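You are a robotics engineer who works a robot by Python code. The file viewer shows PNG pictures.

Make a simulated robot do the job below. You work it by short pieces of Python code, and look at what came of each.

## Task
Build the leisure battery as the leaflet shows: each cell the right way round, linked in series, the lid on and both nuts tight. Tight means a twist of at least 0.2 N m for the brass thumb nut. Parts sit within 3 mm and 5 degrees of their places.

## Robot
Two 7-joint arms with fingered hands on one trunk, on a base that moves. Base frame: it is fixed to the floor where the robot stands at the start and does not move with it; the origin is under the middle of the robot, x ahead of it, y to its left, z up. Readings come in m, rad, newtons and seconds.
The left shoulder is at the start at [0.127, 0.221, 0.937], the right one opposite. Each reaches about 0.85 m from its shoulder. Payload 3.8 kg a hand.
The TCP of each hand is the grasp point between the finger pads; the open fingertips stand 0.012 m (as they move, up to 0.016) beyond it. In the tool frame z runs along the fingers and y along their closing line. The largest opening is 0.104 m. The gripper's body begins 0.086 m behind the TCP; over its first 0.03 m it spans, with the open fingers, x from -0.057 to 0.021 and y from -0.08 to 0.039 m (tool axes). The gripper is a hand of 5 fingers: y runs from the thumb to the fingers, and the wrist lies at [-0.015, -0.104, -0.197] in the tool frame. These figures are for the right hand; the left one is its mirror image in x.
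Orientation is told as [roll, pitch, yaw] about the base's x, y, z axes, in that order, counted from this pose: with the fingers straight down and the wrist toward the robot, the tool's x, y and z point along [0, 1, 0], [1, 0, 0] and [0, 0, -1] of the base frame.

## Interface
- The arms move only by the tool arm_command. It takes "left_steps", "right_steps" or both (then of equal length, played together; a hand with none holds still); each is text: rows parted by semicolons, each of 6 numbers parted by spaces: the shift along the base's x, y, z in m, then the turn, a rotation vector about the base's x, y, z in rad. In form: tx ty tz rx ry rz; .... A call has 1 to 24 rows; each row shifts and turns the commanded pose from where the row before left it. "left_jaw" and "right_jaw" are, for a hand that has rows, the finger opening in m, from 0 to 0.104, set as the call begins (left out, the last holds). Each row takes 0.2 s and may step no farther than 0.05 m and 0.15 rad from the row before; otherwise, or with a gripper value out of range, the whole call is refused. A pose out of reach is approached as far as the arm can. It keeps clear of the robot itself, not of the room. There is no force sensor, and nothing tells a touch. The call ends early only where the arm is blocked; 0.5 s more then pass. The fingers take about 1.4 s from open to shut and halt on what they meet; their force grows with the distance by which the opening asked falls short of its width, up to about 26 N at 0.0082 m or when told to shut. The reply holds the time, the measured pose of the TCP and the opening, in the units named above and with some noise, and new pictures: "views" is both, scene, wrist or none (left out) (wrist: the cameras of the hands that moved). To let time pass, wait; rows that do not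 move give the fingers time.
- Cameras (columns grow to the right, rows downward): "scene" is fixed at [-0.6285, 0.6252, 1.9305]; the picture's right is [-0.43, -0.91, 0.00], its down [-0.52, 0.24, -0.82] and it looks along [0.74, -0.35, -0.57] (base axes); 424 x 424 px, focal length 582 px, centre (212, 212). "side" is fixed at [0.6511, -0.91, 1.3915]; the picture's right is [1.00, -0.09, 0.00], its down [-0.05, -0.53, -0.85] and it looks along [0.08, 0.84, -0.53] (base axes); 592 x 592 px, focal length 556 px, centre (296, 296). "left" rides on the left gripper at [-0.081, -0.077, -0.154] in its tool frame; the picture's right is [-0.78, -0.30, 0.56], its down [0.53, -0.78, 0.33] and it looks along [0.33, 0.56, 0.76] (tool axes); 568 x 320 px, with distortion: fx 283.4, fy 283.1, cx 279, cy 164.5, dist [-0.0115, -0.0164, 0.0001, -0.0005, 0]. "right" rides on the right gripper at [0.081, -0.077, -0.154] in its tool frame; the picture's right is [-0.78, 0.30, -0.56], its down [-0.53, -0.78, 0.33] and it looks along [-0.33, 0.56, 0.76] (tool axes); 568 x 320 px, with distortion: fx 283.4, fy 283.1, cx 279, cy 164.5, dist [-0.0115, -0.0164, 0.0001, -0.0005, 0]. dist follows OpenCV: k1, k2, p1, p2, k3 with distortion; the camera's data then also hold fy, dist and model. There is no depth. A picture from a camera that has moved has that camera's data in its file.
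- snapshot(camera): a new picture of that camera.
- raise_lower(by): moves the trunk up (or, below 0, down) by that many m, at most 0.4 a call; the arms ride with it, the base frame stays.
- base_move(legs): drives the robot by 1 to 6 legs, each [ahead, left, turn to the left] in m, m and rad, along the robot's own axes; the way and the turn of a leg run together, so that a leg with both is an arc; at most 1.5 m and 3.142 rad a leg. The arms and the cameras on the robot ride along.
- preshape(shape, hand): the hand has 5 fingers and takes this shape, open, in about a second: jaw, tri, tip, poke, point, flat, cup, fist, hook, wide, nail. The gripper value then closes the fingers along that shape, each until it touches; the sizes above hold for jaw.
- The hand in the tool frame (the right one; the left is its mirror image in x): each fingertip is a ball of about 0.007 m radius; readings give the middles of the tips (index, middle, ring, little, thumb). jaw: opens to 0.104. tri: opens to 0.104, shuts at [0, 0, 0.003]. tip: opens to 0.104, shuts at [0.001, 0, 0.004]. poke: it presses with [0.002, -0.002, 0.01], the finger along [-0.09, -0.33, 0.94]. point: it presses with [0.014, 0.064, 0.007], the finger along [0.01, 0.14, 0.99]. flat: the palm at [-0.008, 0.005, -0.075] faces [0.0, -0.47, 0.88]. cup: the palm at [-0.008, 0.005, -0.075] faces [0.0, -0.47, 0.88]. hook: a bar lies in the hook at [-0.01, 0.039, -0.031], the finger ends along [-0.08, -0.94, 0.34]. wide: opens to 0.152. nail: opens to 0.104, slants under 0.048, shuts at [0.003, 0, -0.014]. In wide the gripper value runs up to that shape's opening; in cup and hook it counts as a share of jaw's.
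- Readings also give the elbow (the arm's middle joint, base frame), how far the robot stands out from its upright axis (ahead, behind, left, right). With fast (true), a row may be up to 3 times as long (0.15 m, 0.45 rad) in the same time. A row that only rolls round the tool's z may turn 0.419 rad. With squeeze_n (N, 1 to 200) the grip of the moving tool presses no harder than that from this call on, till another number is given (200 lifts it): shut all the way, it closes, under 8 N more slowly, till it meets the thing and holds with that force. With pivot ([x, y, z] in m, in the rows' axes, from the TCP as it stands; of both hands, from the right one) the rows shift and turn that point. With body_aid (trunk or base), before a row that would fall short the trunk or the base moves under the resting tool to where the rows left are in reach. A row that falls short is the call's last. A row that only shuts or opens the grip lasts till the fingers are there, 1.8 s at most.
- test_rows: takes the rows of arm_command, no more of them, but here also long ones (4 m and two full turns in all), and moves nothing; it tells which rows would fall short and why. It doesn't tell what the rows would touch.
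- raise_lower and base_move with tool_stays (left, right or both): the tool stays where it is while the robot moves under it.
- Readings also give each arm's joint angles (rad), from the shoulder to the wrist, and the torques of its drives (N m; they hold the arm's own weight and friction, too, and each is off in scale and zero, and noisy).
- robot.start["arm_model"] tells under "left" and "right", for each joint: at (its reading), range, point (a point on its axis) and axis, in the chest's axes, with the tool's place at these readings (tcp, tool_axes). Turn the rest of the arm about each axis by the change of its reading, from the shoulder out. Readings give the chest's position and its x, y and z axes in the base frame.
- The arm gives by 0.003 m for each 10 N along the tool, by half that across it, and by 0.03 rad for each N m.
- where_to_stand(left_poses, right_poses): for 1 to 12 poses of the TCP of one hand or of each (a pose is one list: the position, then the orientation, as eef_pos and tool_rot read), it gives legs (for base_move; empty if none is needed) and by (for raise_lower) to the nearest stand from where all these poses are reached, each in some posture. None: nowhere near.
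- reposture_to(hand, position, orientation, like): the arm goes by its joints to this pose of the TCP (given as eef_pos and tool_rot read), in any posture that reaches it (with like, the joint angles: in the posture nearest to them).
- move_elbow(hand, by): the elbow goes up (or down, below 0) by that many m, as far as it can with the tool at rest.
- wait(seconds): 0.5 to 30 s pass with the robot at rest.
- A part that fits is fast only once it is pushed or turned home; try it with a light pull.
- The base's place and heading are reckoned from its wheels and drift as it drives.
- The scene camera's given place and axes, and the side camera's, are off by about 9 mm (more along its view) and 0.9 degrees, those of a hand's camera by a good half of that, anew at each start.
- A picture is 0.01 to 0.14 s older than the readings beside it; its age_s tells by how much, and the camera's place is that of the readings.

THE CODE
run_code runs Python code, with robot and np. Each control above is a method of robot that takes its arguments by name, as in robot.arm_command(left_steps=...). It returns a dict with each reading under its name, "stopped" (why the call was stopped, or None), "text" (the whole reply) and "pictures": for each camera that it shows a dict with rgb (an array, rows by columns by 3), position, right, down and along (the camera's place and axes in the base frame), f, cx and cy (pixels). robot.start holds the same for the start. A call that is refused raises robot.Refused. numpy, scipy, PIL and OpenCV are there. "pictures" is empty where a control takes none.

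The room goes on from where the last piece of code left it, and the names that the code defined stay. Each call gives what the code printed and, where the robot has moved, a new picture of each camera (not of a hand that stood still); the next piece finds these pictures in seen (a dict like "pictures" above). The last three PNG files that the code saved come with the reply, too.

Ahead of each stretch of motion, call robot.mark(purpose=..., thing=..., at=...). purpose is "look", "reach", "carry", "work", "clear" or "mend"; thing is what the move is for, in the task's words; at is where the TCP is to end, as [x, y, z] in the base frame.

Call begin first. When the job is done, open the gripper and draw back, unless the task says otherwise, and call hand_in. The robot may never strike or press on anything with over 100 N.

Request:
begin()

```text
The code runs in /workdir/runs/start0.
time: 0.0
left_eef_pos: [0.5757, 0.1324, 1.1878]
left_tool_rot: [0.001, 0.001, 0.001]
left_width: 0.1041
left_shape: jaw
left_fingertips: [[-0.0056, 0.0586, 0.0025], [0.0109, 0.0592, 0.0044], [0.0281, 0.06, 0.0002], [0.0428, 0.0569, -0.0188], [0.0002, -0.059, 0.0015]]
left_joint angles: [2.66, 0.351, -1.063, 1.019, 1.297, -2.011, 0.611]
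left_joint torques: [19.46, 0.42, 2.62, -0.07, -0.44, 0.81, -0.06]
left_elbow: [0.3394, 0.2973, 1.1216]
right_eef_pos: [0.4789, -0.3605, 1.1334]
right_tool_rot: [0.0, 0.0, 0.0]
right_width: 0.1038
right_shape: jaw
right_fingertips: [[0.0058, 0.0578, 0.0028], [-0.0108, 0.0586, 0.0047], [-0.0279, 0.0586, -0.0001], [-0.0428, 0.0574, -0.0194], [0.0002, -0.0592, 0.0023]]
right_joint angles: [0.496, 2.162, 0.693, 1.517, 2.056, -1.62, 0.316]
right_joint torques: [5.65, 6.76, 7.12, -3.35, -0.22, 0.83, -0.02]
right_elbow: [0.1386, -0.4531, 1.1156]
trunk travel left (down, up): [-0.05, 0.406]
robot x, y, heading: [-0.002, 0.0007, 0.001]
stands out: [0.652, 0.316, 0.376, 0.527]
chest position: [0.0907, 0.0002, 0.9543]
chest axes: [[0.9097, 0.0, -0.4153], [0.0, 1.0, 0.0001], [0.4153, -0.0001, 0.9097]]
at 0 s; pictures: scene, right, left, side
```

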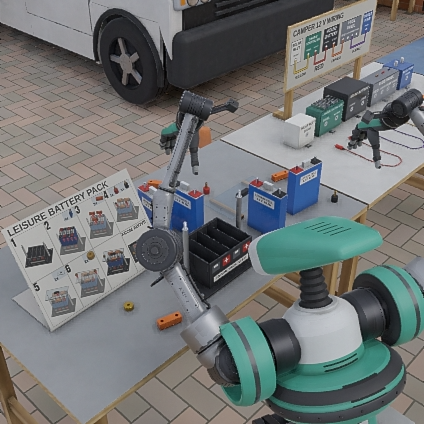

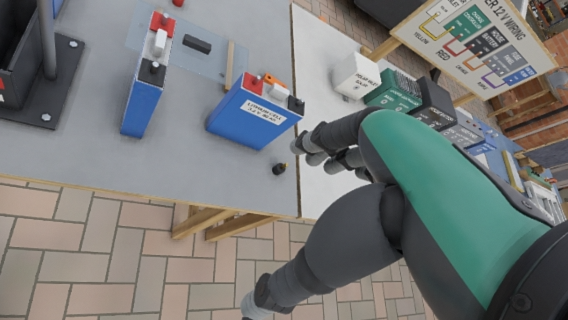

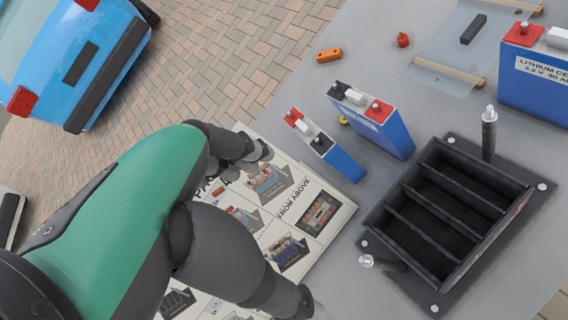

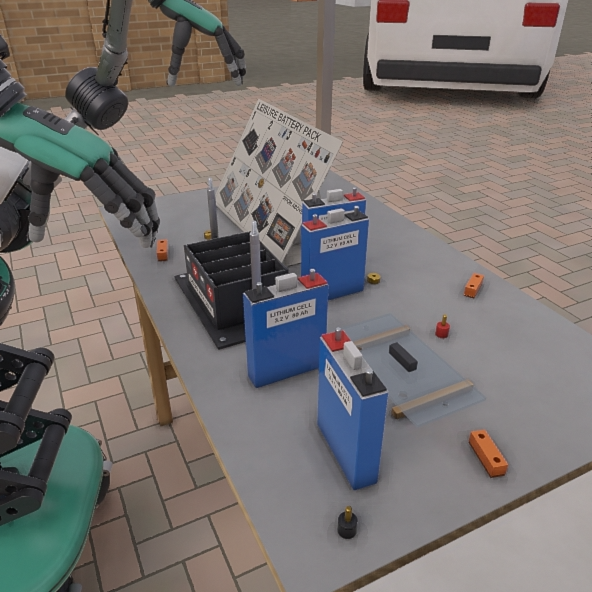

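```python
import numpy as np, cv2
from PIL import Image
st=robot.start
print(st.keys())
for k,v in st['pictures'].items():
    print(k,{a:(b if a!='rgb' else b.shape) for a,b in v.items()})
print(st['arm_model'])
def crop(p,box,s,name):
    rgb=p['rgb'] if isinstance(p,dict) else p
    x0,y0,x1,y1=box
    im=cv2.resize(np.ascontiguousarray(rgb[y0:y1,x0:x1]),None,fx=s,fy=s,interpolation=cv2.INTER_CUBIC)
    Image.fromarray(im).save(name)
P=st['pictures']
crop(P['scene'],(0,160,170,340),6,'a.png')
crop(P['side'],(200,90,360,280),6,'b.png')
crop(P['left'],(140,100,380,320),5,'c.png')
```

```text
dict_keys(['stopped', 'text', 'time', 'left_eef_pos', 'left_tool_rot', 'left_width', 'left_shape', 'left_fingertips', 'left_joint angles', 'left_joint torques', 'left_elbow', 'right_eef_pos', 'right_tool_rot', 'right_width', 'right_shape', 'right_fingertips', 'right_joint angles', 'right_joint torques', 'right_elbow', 'trunk travel left (down, up)', 'robot x, y, heading', 'stands out', 'chest position', 'chest axes', 'pictures', 'arm_model'])
scene {'position': array([-0.6285,  0.6252,  1.9305]), 'right': array([-0.4251, -0.9052,  0.    ]), 'down': array([-0.5178,  0.2431, -0.8202]), 'along': array([ 0.7424, -0.3487, -0.572 ]), 'f': 582.5, 'cx': 212.0, 'cy': 212.0, 'age_s': 0.026, 'rgb': (424, 424, 3)}
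right {'position': array([ 0.4025, -0.2789,  1.2887]), 'right': array([ 0.2962, -0.7764,  0.5563]), 'down': array([-0.7768, -0.5348, -0.3328]), 'along': array([ 0.5558, -0.3335, -0.7614]), 'f': 283.4, 'cx': 279.0, 'cy': 164.5, 'fy': 283.1, 'dist': array([-0.0115, -0.0164,  0.0001, -0.0005,  0.    ]), 'model': 'radial', 'age_s': 0.042, 'rgb': (320, 568, 3)}
left {'position': array([0.4987, 0.0522, 1.3418]), 'right': array([-0.2956, -0.7776, -0.5549]), 'down': array([-0.7775,  0.5333, -0.3332]), 'along': array([ 0.555 ,  0.333 , -0.7623]), 'f': 283.4, 'cx': 279.0, 'cy': 164.5, 'fy': 283.1, 'dist': array([-0.0115, -0.0164,  0.0001, -0.0005,  0.    ]), 'model': 'radial', 'age_s': 0.045, 'rgb': (320, 568, 3)}
side {'position': array([ 0.6511, -0.91  ,  1.3915]), 'right': array([ 0.9957, -0.0921,  0.    ]), 'down': array([-0.049 , -0.5293, -0.847 ]), 'along': array([ 0.078 ,  0.8434, -0.5316]), 'f': 555.6, 'cx': 296.0, 'cy': 296.0, 'age_s': 0.017, 'rgb': (592, 592, 3)}
{'left': {'at': [2.66023, 0.35064, -1.06291, 1.01857, 1.29643, -2.0101, 0.61069], 'range': [[-1.15192, 2.96706], [-0.40143, 2.56563], [-2.56563, 2.56563], [0.03491, 2.51327], [-2.86234, 2.86234], [-2.00713, 2.00713], [-3.00197, 3.00197]], 'point': [[0.0396, 0.1521, 0.0001], [0.0396, 0.2212, 0.0001], [0.0776, 0.2513, 0.0731], [0.1578, 0.2972, 0.2578], [0.1711, 0.2642, 0.3608], [0.1665, 0.1486, 0.5515], [0.2148, 0.1486, 0.5253]], 'axis': [[0.0, -1.0, 0.0001], [-0.8865, 0.0, 0.4627], [-0.4346, -0.3435, -0.8325], [0.8519, -0.4568, -0.2562], [0.0209, 0.5184, -0.8549], [-0.273, -0.8196, -0.5037], [-0.8794, 0.0003, 0.4761]], 'slides': [False, False, False, False, False, False, False], 'tcp': [0.3435, 0.1335, 0.4155], 'tool_axes': [[-0.0001, 1.0, -0.0008], [0.9095, 0.0004, 0.4158], [0.4158, -0.0007, -0.9095]]}, 'right':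 {'at': [0.49532, 2.16246, 0.6922, 1.51652, 2.0553, -1.61879, 0.3159], 'range': [[-1.15192, 2.96706], [-0.40143, 2.56563], [-2.56563, 2.56563], [0.03491, 2.51327], [-2.86234, 2.86234], [-2.00713, 2.00713], [-3.00197, 3.00197]], 'point': [[0.0396, -0.152, 0.0001], [0.0396, -0.221, 0.0001], [0.0163, -0.2938, 0.0431], [-0.0253, -0.4529, 0.168], [0.0092, -0.4454, 0.2712], [0.1007, -0.3762, 0.4624], [0.1491, -0.3762, 0.4362]], 'axis': [[0.0, -1.0, 0.0001], [-0.8797, 0.0, -0.4756], [-0.2653, -0.83, 0.4907], [-0.8653, 0.4294, 0.2586], [0.4103, 0.3104, 0.8575], [0.1482, -0.9505, 0.2732], [0.8791, 0.0001, -0.4766]], 'slides': [False, False, False, False, False, False, False], 'tcp': [0.2776, -0.3611, 0.3264], 'tool_axes': [[-0.0001, 1.0, 0.0], [0.9097, 0.0001, 0.4152], [0.4152, 0.0001, -0.9097]]}}
at 0 s; pictures: a.png, b.png, c.png
```

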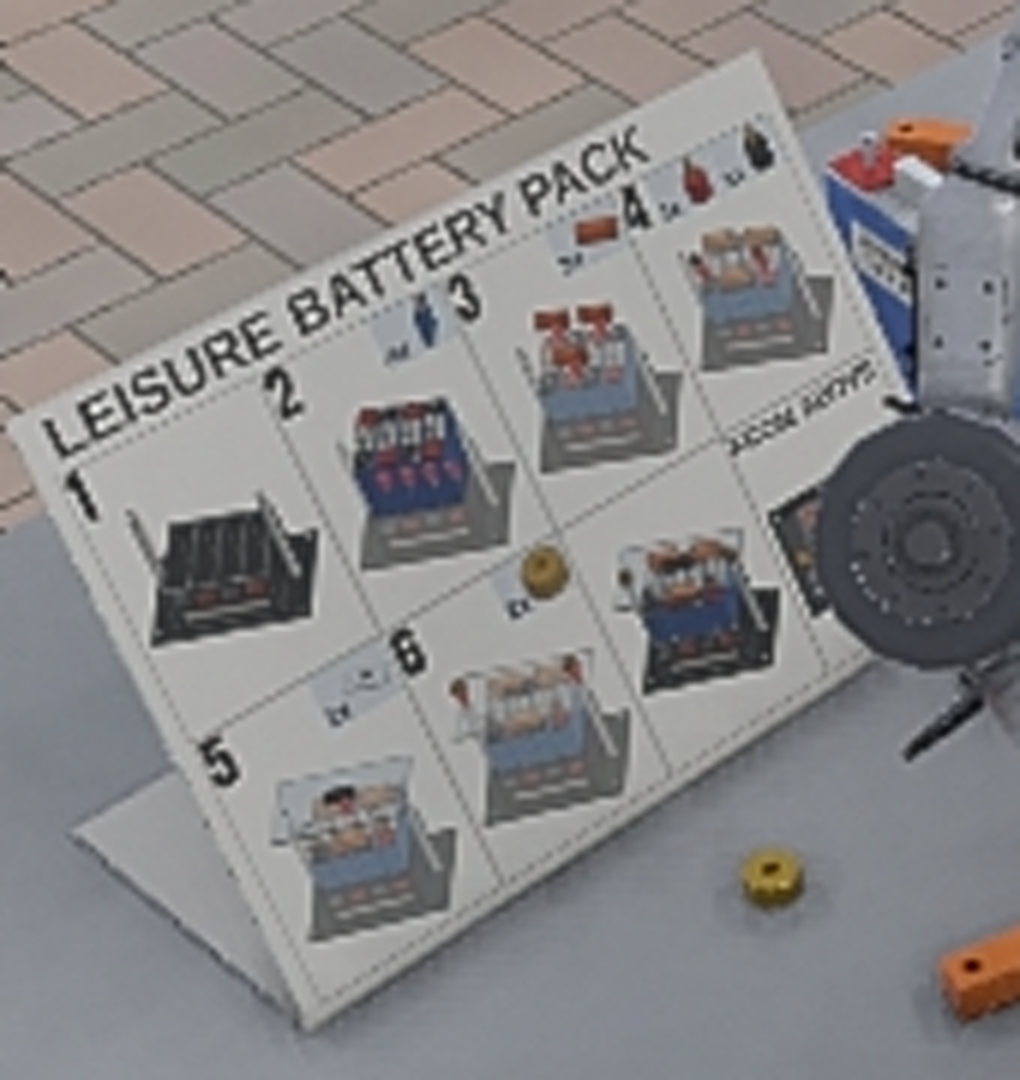

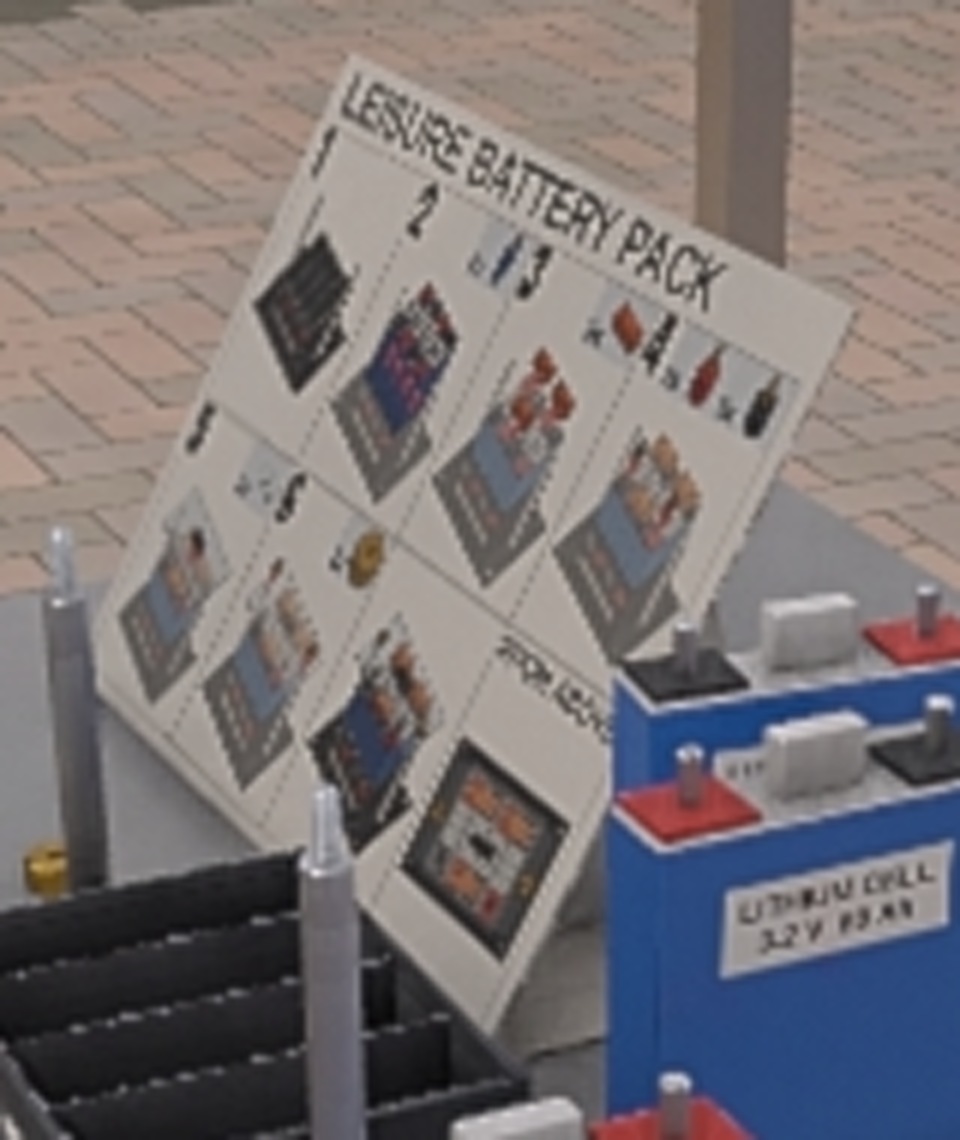

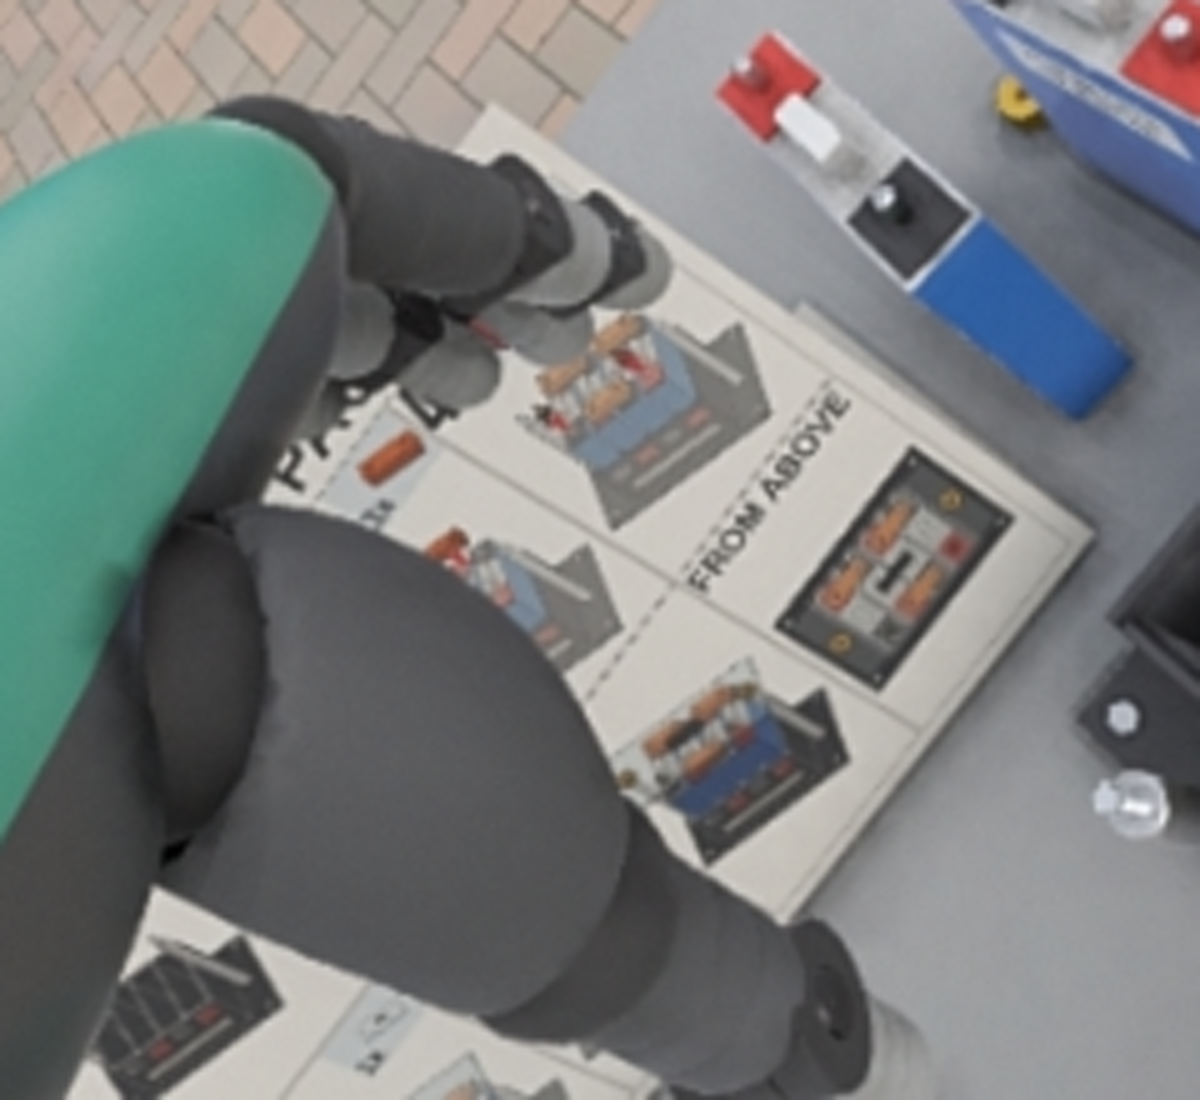

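```python
def avgsnap(cam,n=6):
    ps=[robot.snapshot(camera=cam)['pictures'][cam] for i in range(n)]
    p=dict(ps[-1]); p['rgb']=np.clip(np.mean([q['rgb'].astype(float) for q in ps],0)+.5,0,255).astype(np.uint8)
    for k in ['position','right','down','along']:
        p[k]=np.mean([q[k] for q in ps],0)
    return p
A0={c:avgsnap(c,8) for c in ['scene','side','left','right']}
crop(A0['scene'],(130,140,350,340),5,'a.png')
crop(A0['side'],(140,160,400,410),4,'b.png')
crop(A0['side'],(290,260,530,560),4,'c.png')
r=robot.snapshot(camera='side');print(r['text'])
```

```text
taken
at 0 s; pictures: a.png, b.png, c.png
```

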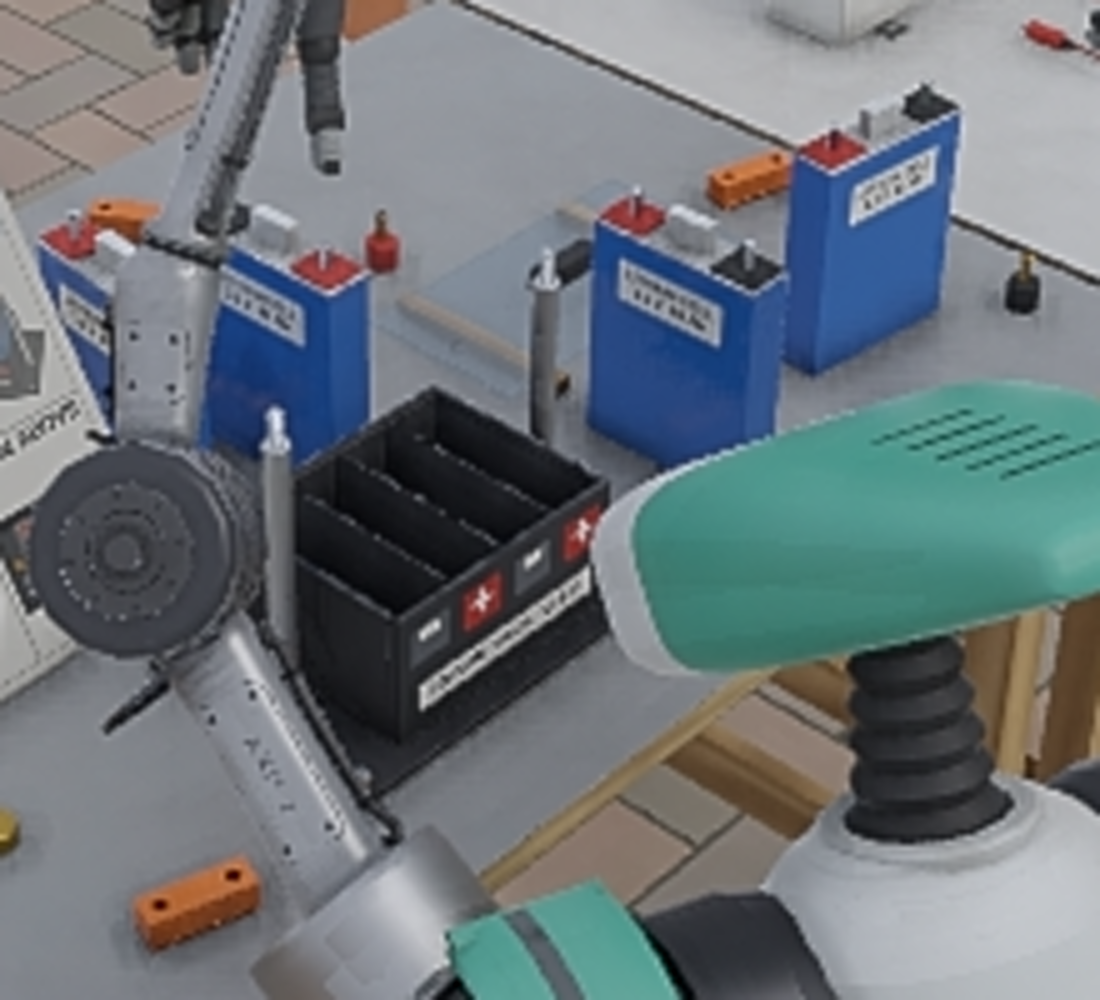

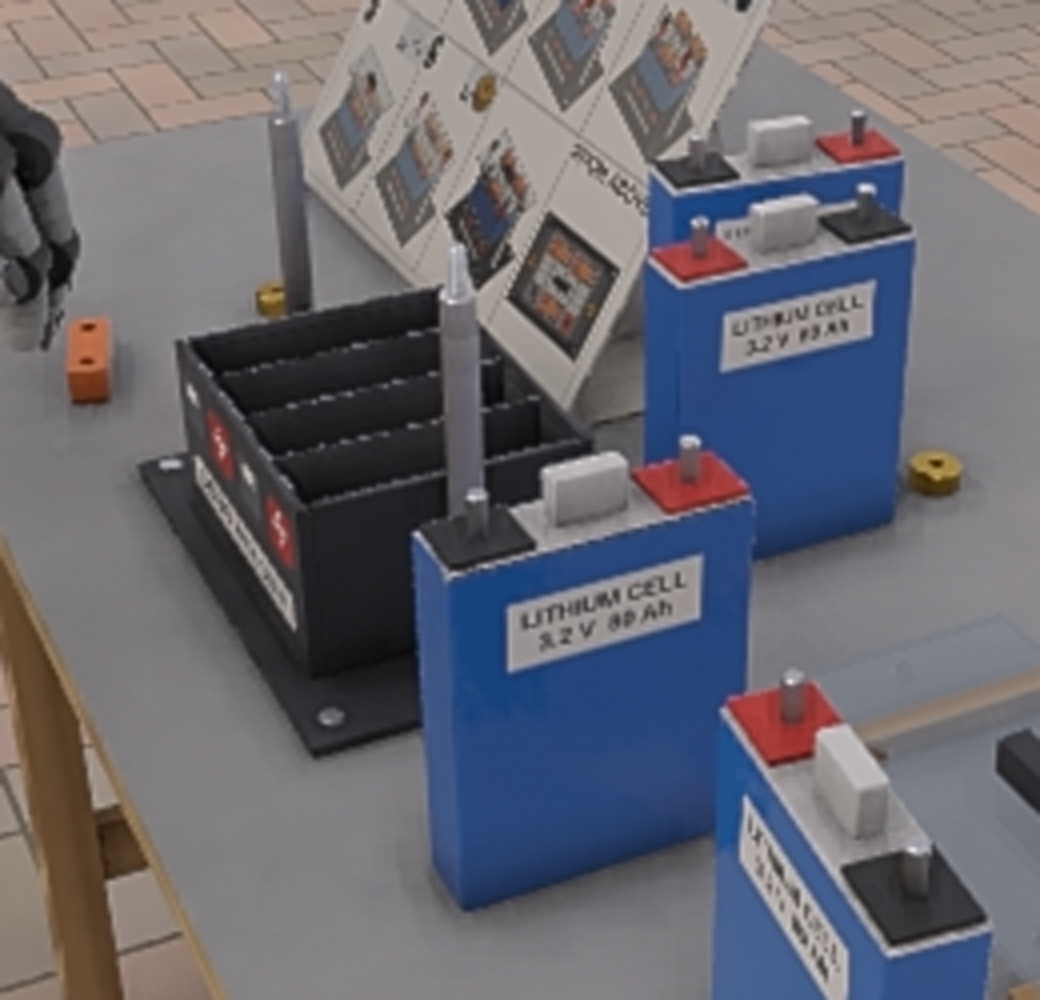

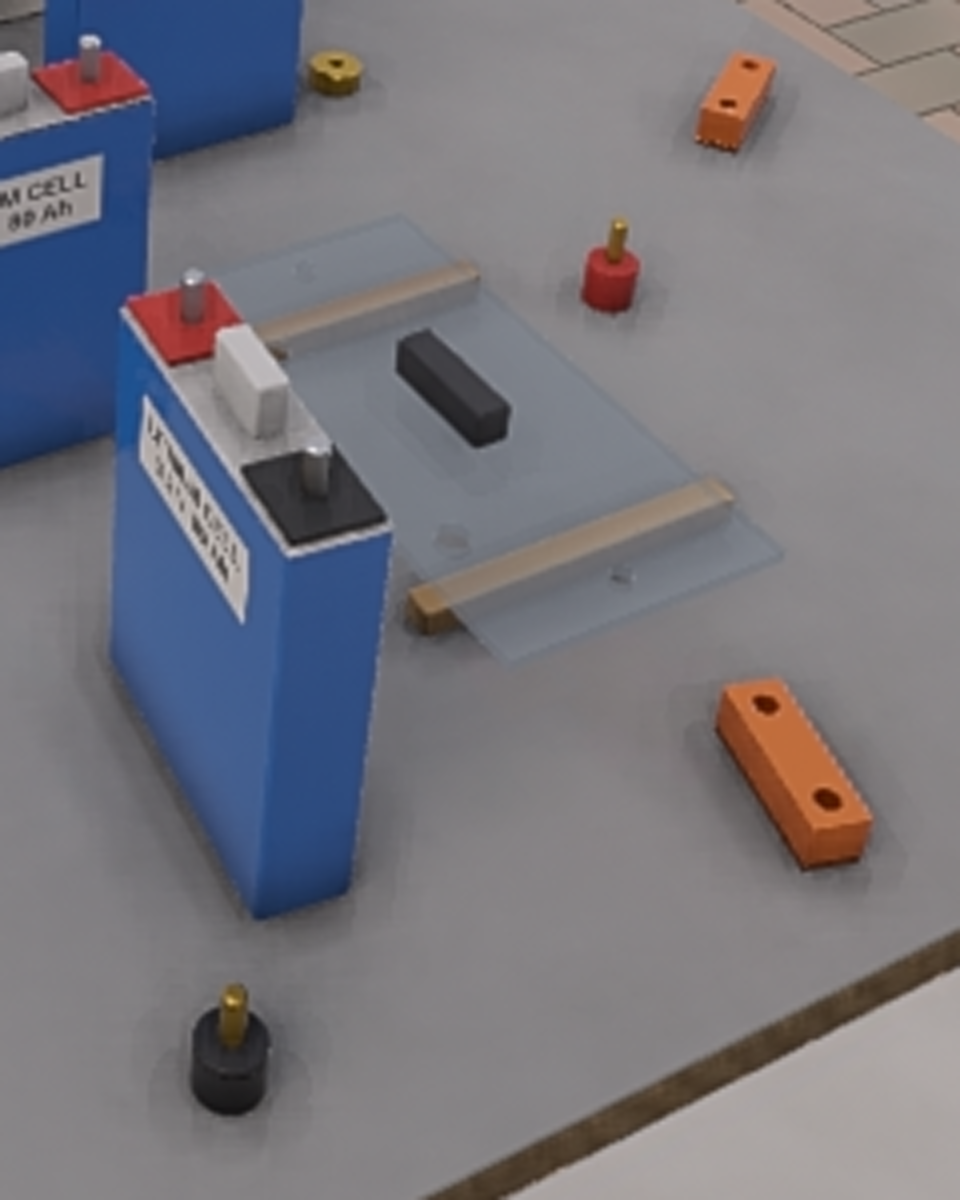

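```python
crop(A0['left'],(260,0,568,170),5,'a.png')
crop(A0['left'],(330,90,568,320),5,'b.png')
crop(A0['right'],(0,0,320,190),5,'c.png')
```

```text
at 0 s; pictures: a.png, b.png, c.png
```

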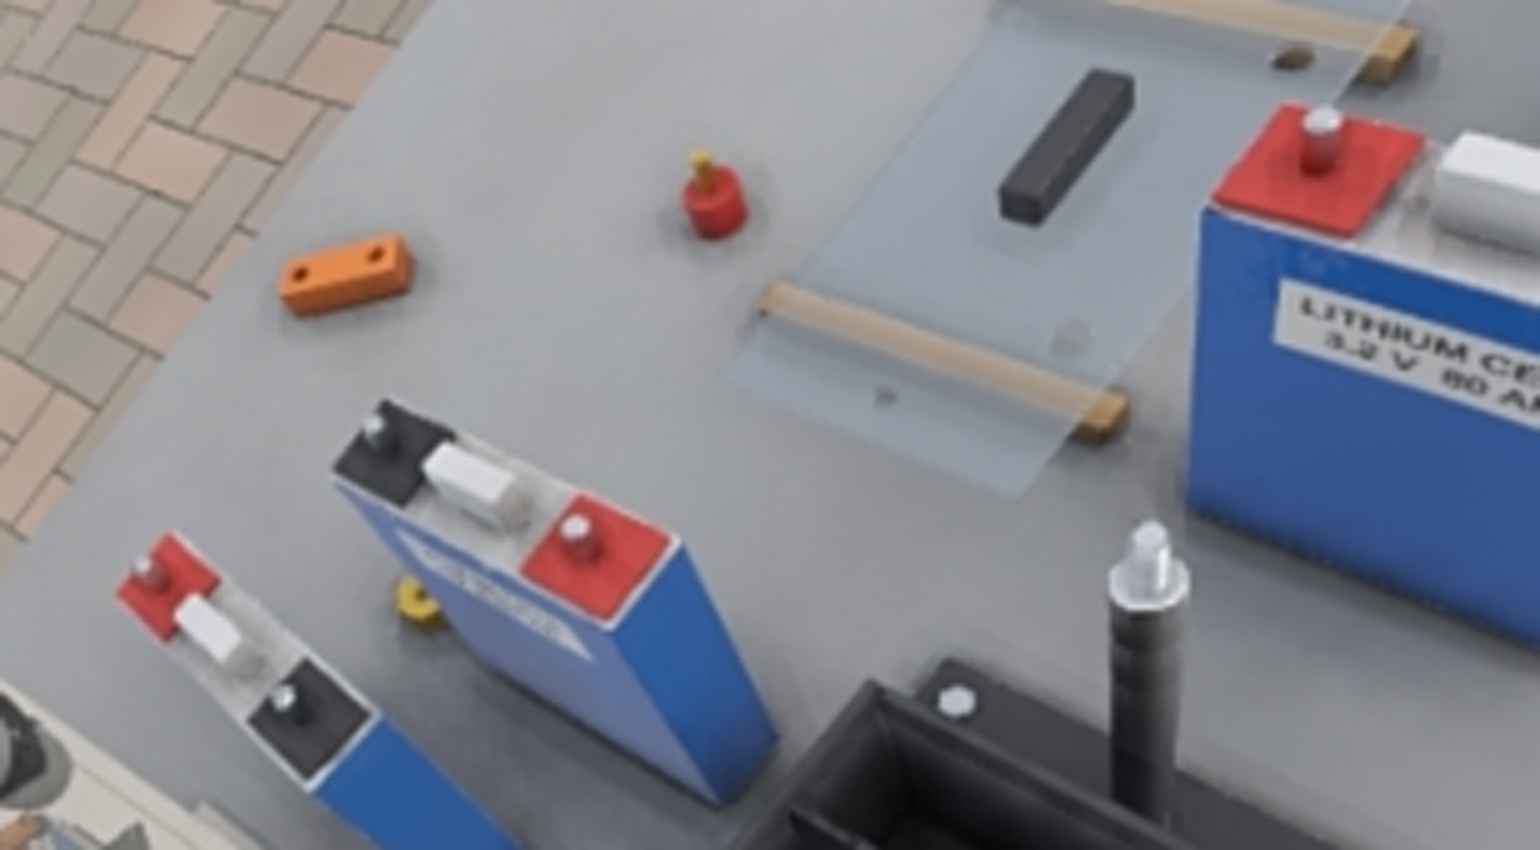

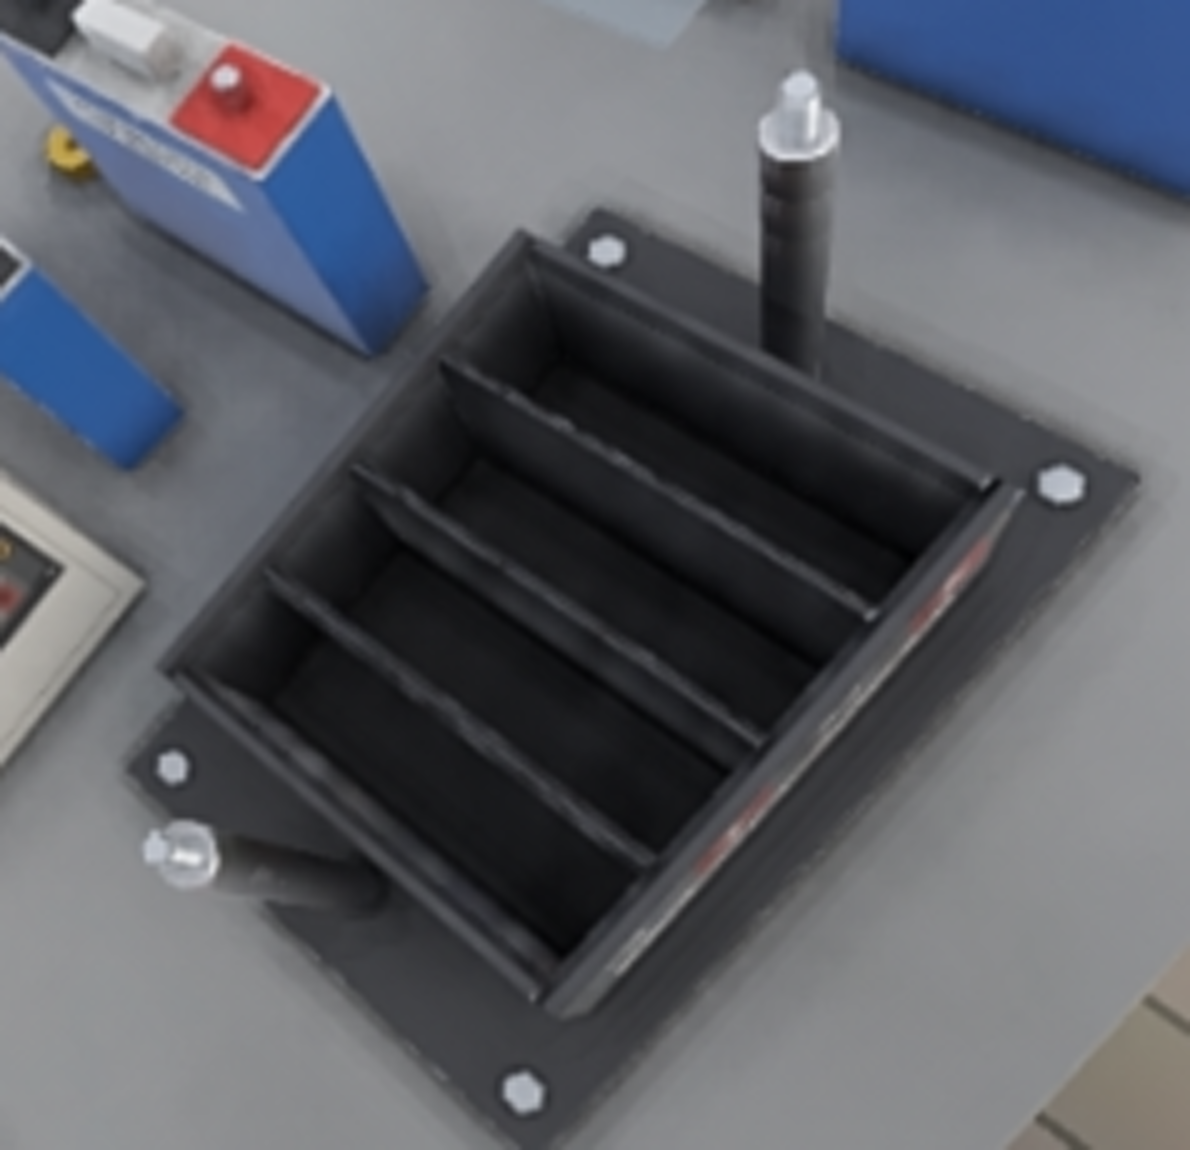

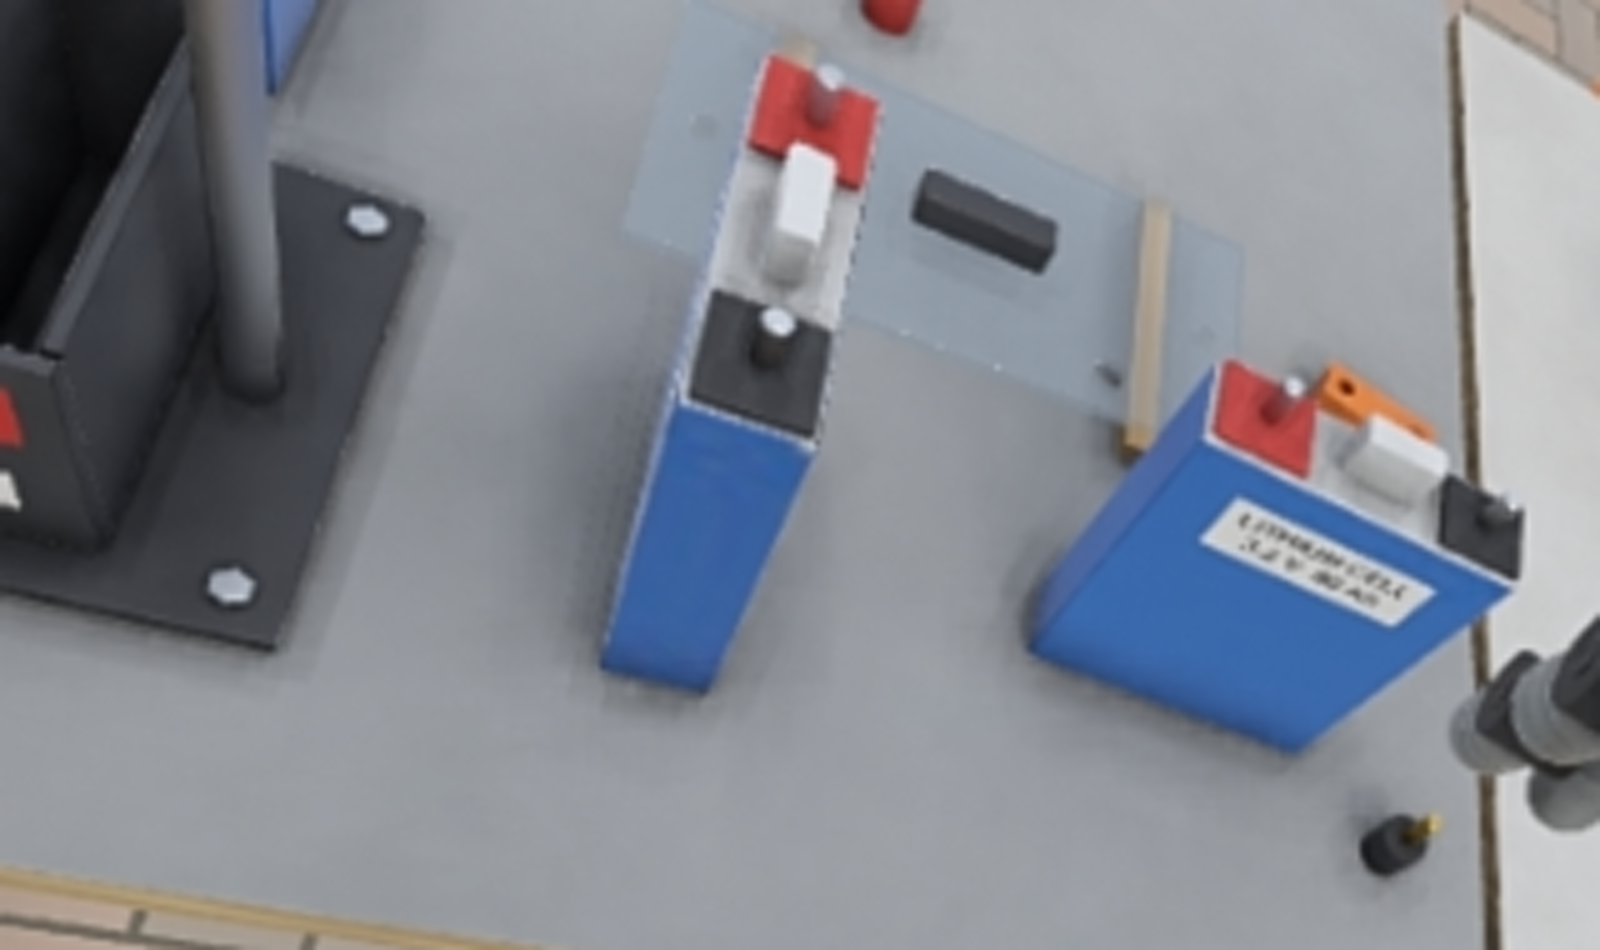

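```python
from scipy.spatial.transform import Rotation as Rot
from scipy.optimize import least_squares
np.set_printoptions(precision=4,suppress=True,linewidth=160)
CAL={c:np.zeros(6) for c in ['scene','side','left','right']}
for c in A0: A0[c]['cam']=c
def campose(p,cal=None):
    cal=CAL[p['cam']] if cal is None else cal
    R=np.array([p['right'],p['down'],p['along']]).T
    U,_,Vt=np.linalg.svd(R); R=U@Vt
    return R@Rot.from_rotvec(cal[3:6]).as_matrix(), p['position']+R@cal[:3]
def proj(p,X,cal=None):
    R,t=campose(p,cal); X=np.asarray(X,float)
    q=(X-t)@R; x=q[...,0]/q[...,2]; y=q[...,1]/q[...,2]
    if 'dist' in p:
        k1,k2,p1,p2,k3=p['dist']; r2=x*x+y*y; f=1+k1*r2+k2*r2*r2+k3*r2**3
        x,y=x*f+2*p1*x*y+p2*(r2+2*x*x), y*f+p1*(r2+2*y*y)+2*p2*x*y
    return np.stack([p['f']*x+p['cx'],p.get('fy',p['f'])*y+p['cy']],-1)
def ray(p,uv,cal=None):
    R,t=campose(p,cal)
    x0=(uv[0]-p['cx'])/p['f']; y0=(uv[1]-p['cy'])/p.get('fy',p['f']); x,y=x0,y0
    if 'dist' in p:
        k1,k2,p1,p2,k3=p['dist']
        for i in range(20):
            r2=x*x+y*y; f=1+k1*r2+k2*r2*r2+k3*r2**3
            x,y=(x0-2*p1*x*y-p2*(r2+2*x*x))/f,(y0-p1*(r2+2*y*y)-2*p2*x*y)/f
    d=R@np.array([x,y,1]); return t,d/np.linalg.norm(d)
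def onz(p,uv,z):
    t,d=ray(p,uv); return t+d*(z-t[2])/d[2]
def tri(obs):
    A=np.zeros((3,3));b=np.zeros(3)
    for p,uv in obs:
        t,d=ray(p,uv); M=np.eye(3)-np.outer(d,d); A+=M;b+=M@t
    return np.linalg.solve(A,b)
PICS={'sc0':A0['scene'],'sd0':A0['side'],'l0':A0['left'],'r0':A0['right']}
OBS=[]
def add(pn,org,s,d,sig=0.5):
    for k,(X,Y) in d.items(): OBS.append((pn,k,np.array([org[0]+X/s,org[1]+Y/s]),sig))
add('l0',(260,0),5,dict(Ar=(145,568),Ab=(285,697),Bb=(372,428),Br=(575,529),Cr=(1322,122),L2a=(299,273),L2b=(375,256),capR=(698,158),nutB=(418,598)))
add('l0',(330,90),5,dict(bBR=(606,250),bFR=(1061,484),bBL=(172,767),bFL=(523,1092),pL=(158,849),pR=(799,87),sL=(187,854),sR=(798,130)))
add('r0',(0,0),5,dict(bBR=(366,219),bFR=(231,586),Cr=(828,77),Cb=(777,322),Dr=(1294,386),capK=(1434,823),L3a=(1346,387)))
add('sd0',(140,160),4,dict(pL=(281,76),pR=(457,249),sL=(283,117),sR=(458,296),Ab=(697,140),Ar=(857,115),Br=(700,221),Bb=(866,190),Cb=(476,494),Cr=(690,442),Dr=(793,677),Db=(918,853),bFL=(171,464),bFR=(331,716),L1a=(89,326),L1b=(87,360),nutB=(936,463),nutA=(272,290)))
add('sd0',(290,260),4,dict(L2a=(750,65),L2b=(728,103),capR=(619,223),L3a=(766,704),L3b=(826,798),capK=(234,993)))
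add('sc0',(130,140),5,dict(pL=(276,411),pR=(548,253),Ar=(76,213),Br=(325,248),Cr=(637,190),Cb=(749,244),Dr=(834,133),Db=(926,86),capR=(381,213),capK=(1027,254),L1a=(160,905),L1b=(233,875),L3a=(724,176),L3b=(778,161),L2a=(104,207)))
add('sc0',(0,160),6,dict(nutA=(771,869)))
SAMEZ=[['Ar','Ab','Br','Bb','Cr','Cb','Dr','Db'],['pL','pR'],['sL','sR'],['bBR','bFR','bBL','bFL'],['L1a','L1b','L2a','L2b','L3a','L3b'],['capR','capK'],['nutA','nutB']]
PT={}
def BA(verbose=True):
    names=sorted({o[1] for o in OBS})
    cams=list(CAL)
    for n in names:
        if n not in PT:
            ob=[(PICS[o[0]],o[2]) for o in OBS if o[1]==n]
            PT[n]=tri(ob) if len(ob)>1 else onz(ob[0][0],ob[0][1],0.8)
    x0=np.concatenate([CAL[c] for c in cams]+[PT[n] for n in names])
    def un(x):
        return {c:x[6*i:6*i+6] for i,c in enumerate(cams)},{n:x[24+3*i:27+3*i] for i,n in enumerate(names)}
    def f(x):
        C,Q=un(x); r=[]
        for pn,k,uv,sg in OBS:
            p=PICS[pn]; r+=list((proj(p,Q[k],C[p['cam']])-uv)/sg)
        for c in cams:
            s=np.array([.006,.006,.012,.009,.009,.009]) if c in('scene','side') else np.array([.003,.003,.005,.005,.005,.005])
            r+=list(C[c]/s)
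        for g in SAMEZ:
            g=[n for n in g if n in Q]; z=np.array([Q[n][2] for n in g]); r+=list((z-z.mean())/0.0003)
        return np.array(r)
    s=least_squares(f,x0,loss='soft_l1',f_scale=2,x_scale=0.001)
    C,Q=un(s.x); CAL.update(C); PT.update(Q)
    cov=np.linalg.pinv(s.jac.T@s.jac); sd=np.sqrt(np.diag(cov))
    if verbose:
        for i,c in enumerate(cams): print(c,CAL[c],sd[6*i:6*i+6])
        for i,n in enumerate(names): print(n,PT[n],sd[24+3*i:27+3*i])
        for i,o in enumerate(OBS):
            e=s.fun[2*i:2*i+2]*o[3]
            if np.linalg.norm(e)>0.9: print('res',o[0],o[1],e)
BA()
for a,b in ['Ar Ab'.split(),'Br Bb'.split(),'Cr Cb'.split(),'Dr Db'.split(),'pL pR'.split(),'L1a L1b'.split(),'L2a L2b'.split(),'L3a L3b'.split(),'bFL bFR'.split(),'bBL bBR'.split(),'bBL bFL'.split(),'bBR bFR'.split()]:
    d=PT[a]-PT[b]; print(a,b,np.linalg.norm(d),np.degrees(np.arctan2(d[1],d[0])),(PT[a]+PT[b])/2)
```

```text
scene [ 0.0008  0.0011  0.0021  0.002  -0.0018 -0.0058] [0.0046 0.0043 0.0095 0.0023 0.0028 0.003 ]
side [ 0.0005  0.0014 -0.0024 -0.0045 -0.0085 -0.0082] [0.0039 0.0036 0.0057 0.0021 0.0033 0.002 ]
left [-0.001  -0.0034 -0.0022 -0.0014  0.0027  0.0036] [0.0024 0.0026 0.0031 0.0027 0.0035 0.0032]
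right [-0.0031  0.0014 -0.0013  0.0001 -0.0026  0.0017] [0.0028 0.0024 0.0031 0.0033 0.0033 0.0032]
Ab [0.7738 0.1348 0.9651] [0.0038 0.0033 0.0036]
Ar [0.8593 0.1597 0.9652] [0.0042 0.0034 0.0036]
Bb [0.8474 0.0649 0.9651] [0.004  0.0031 0.0036]
Br [0.7639 0.032  0.9652] [0.0036 0.0029 0.0036]
Cb [ 0.6547 -0.2044  0.9652] [0.003  0.0027 0.0036]
Cr [ 0.7379 -0.1713  0.9652] [0.0033 0.0028 0.0036]
Db [ 0.7793 -0.4175  0.965 ] [0.0036 0.0034 0.0036]
Dr [ 0.7554 -0.3278  0.9652] [0.0034 0.003  0.0036]
L1a [0.4346 0.2738 0.8033] [0.0033 0.0038 0.0045]
L1b [0.4388 0.2302 0.8033] [0.0032 0.0036 0.0045]
L2a [1.1135 0.0591 0.8033] [0.0058 0.0037 0.0045]
L2b [1.0887 0.0232 0.8033] [0.0056 0.0037 0.0045]
L3a [ 0.9598 -0.3769  0.8033] [0.0047 0.0035 0.0045]
L3b [ 0.9642 -0.4208  0.8034] [0.0047 0.0037 0.0045]
bBL [0.6331 0.1838 0.7914] [0.0035 0.0037 0.0046]
bBR [ 0.7254 -0.0477  0.7914] [0.0036 0.0031 0.0046]
bFL [0.4943 0.1286 0.7914] [0.003  0.0034 0.0046]
bFR [ 0.5864 -0.1032  0.7914] [0.003  0.0029 0.0046]
capK [ 0.7491 -0.496   0.8242] [0.0035 0.0037 0.0044]
capR [ 0.9881 -0.107   0.8241] [0.0048 0.0033 0.0044]
nutA [0.5378 0.3336 0.7936] [0.0036 0.0041 0.0046]
nutB [0.9011 0.0958 0.7935] [0.0046 0.0036 0.0046]
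pL [0.5682 0.1455 0.9997] [0.003  0.003  0.0035]
pR [ 0.6511 -0.0624  0.9997] [0.0031 0.0027 0.0035]
sL [0.568  0.1452 0.9784] [0.003  0.0031 0.0036]
sR [ 0.6511 -0.0627  0.9783] [0.0031 0.0027 0.0036]
res sc0 Dr [-0.04   -0.9829]
Ar Ab 0.08904818129592836 16.22782271851322 [0.8165 0.1472 0.9651]
Br Bb 0.0897298228260814 -158.4875379290856 [0.8056 0.0485 0.9651]
Cr Cb 0.08962031508264108 21.73852697211513 [ 0.6963 -0.1878  0.9652]
Dr Db 0.09278047602340833 104.94416668217201 [ 0.7673 -0.3726  0.9651]
pL pR 0.22379903493346323 111.74333272527592 [0.6096 0.0415 0.9997]
L1a L1b 0.043829624417078536 95.56447236277596 [0.4367 0.252  0.8033]
L2a L2b 0.043684510251301656 55.37788337258869 [1.1011 0.0412 0.8033]
L3a L3b 0.04411104642883442 95.66965185404892 [ 0.962  -0.3989  0.8033]
bFL bFR 0.24940013888952195 111.67201690692818 [0.5404 0.0127 0.7914]
bBL bBR 0.24923824728635616 111.74713210839003 [0.6793 0.068  0.7914]
bBL bFL 0.149364409323204 21.681734227448057 [0.5637 0.1562 0.7914]
bBR bFR 0.1496912774265172 21.743760462247042 [ 0.6559 -0.0754  0.7914]
at 0 s; pictures: none, as the robot has not moved
```

```python
def crops(lst,name,cols=None):
    ims=[]
    for p,box,s in lst:
        x0,y0,x1,y1=box
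        ims.append(cv2.resize(np.ascontiguousarray(p['rgb'][y0:y1,x0:x1]),None,fx=s,fy=s,interpolation=cv2.INTER_CUBIC))
    H=max(i.shape[0] for i in ims)
    ims=[np.pad(i,((0,H-i.shape[0]),(0,0),(0,0))) for i in ims]
    Image.fromarray(np.hstack(ims)).save(name)
crop(A0['side'],(235,260,395,400),9,'a.png')
crop(A0['right'],(110,0,320,160),7,'b.png')
crop(A0['left'],(270,70,430,200),9,'c.png')
for uv in [(104,212),(140,295),(200,418),(285,590),(395,560),(530,492),(400,215),(470,260),(580,323),(120,193),(200,187)]:
    print(uv,onz(A0['side'],uv,0.783))
```

```text
(104, 212) [0.2508 0.5027 0.783 ]
(140, 295) [0.4118 0.0723 0.783 ]
(200, 418) [ 0.5569 -0.2897  0.783 ]
(285, 590) [ 0.6686 -0.5653  0.783 ]
(395, 560) [ 0.7992 -0.5399  0.783 ]
(530, 492) [ 0.9984 -0.4598  0.783 ]
(400, 215) [1.0384 0.4238 0.783 ]
(470, 260) [1.1385 0.1664 0.783 ]
(580, 323) [ 1.2616 -0.0932  0.783 ]
(120, 193) [0.2685 0.6362 0.783 ]
(200, 187) [0.4955 0.6662 0.783 ]
at 0 s; pictures: a.png, b.png, c.png
```

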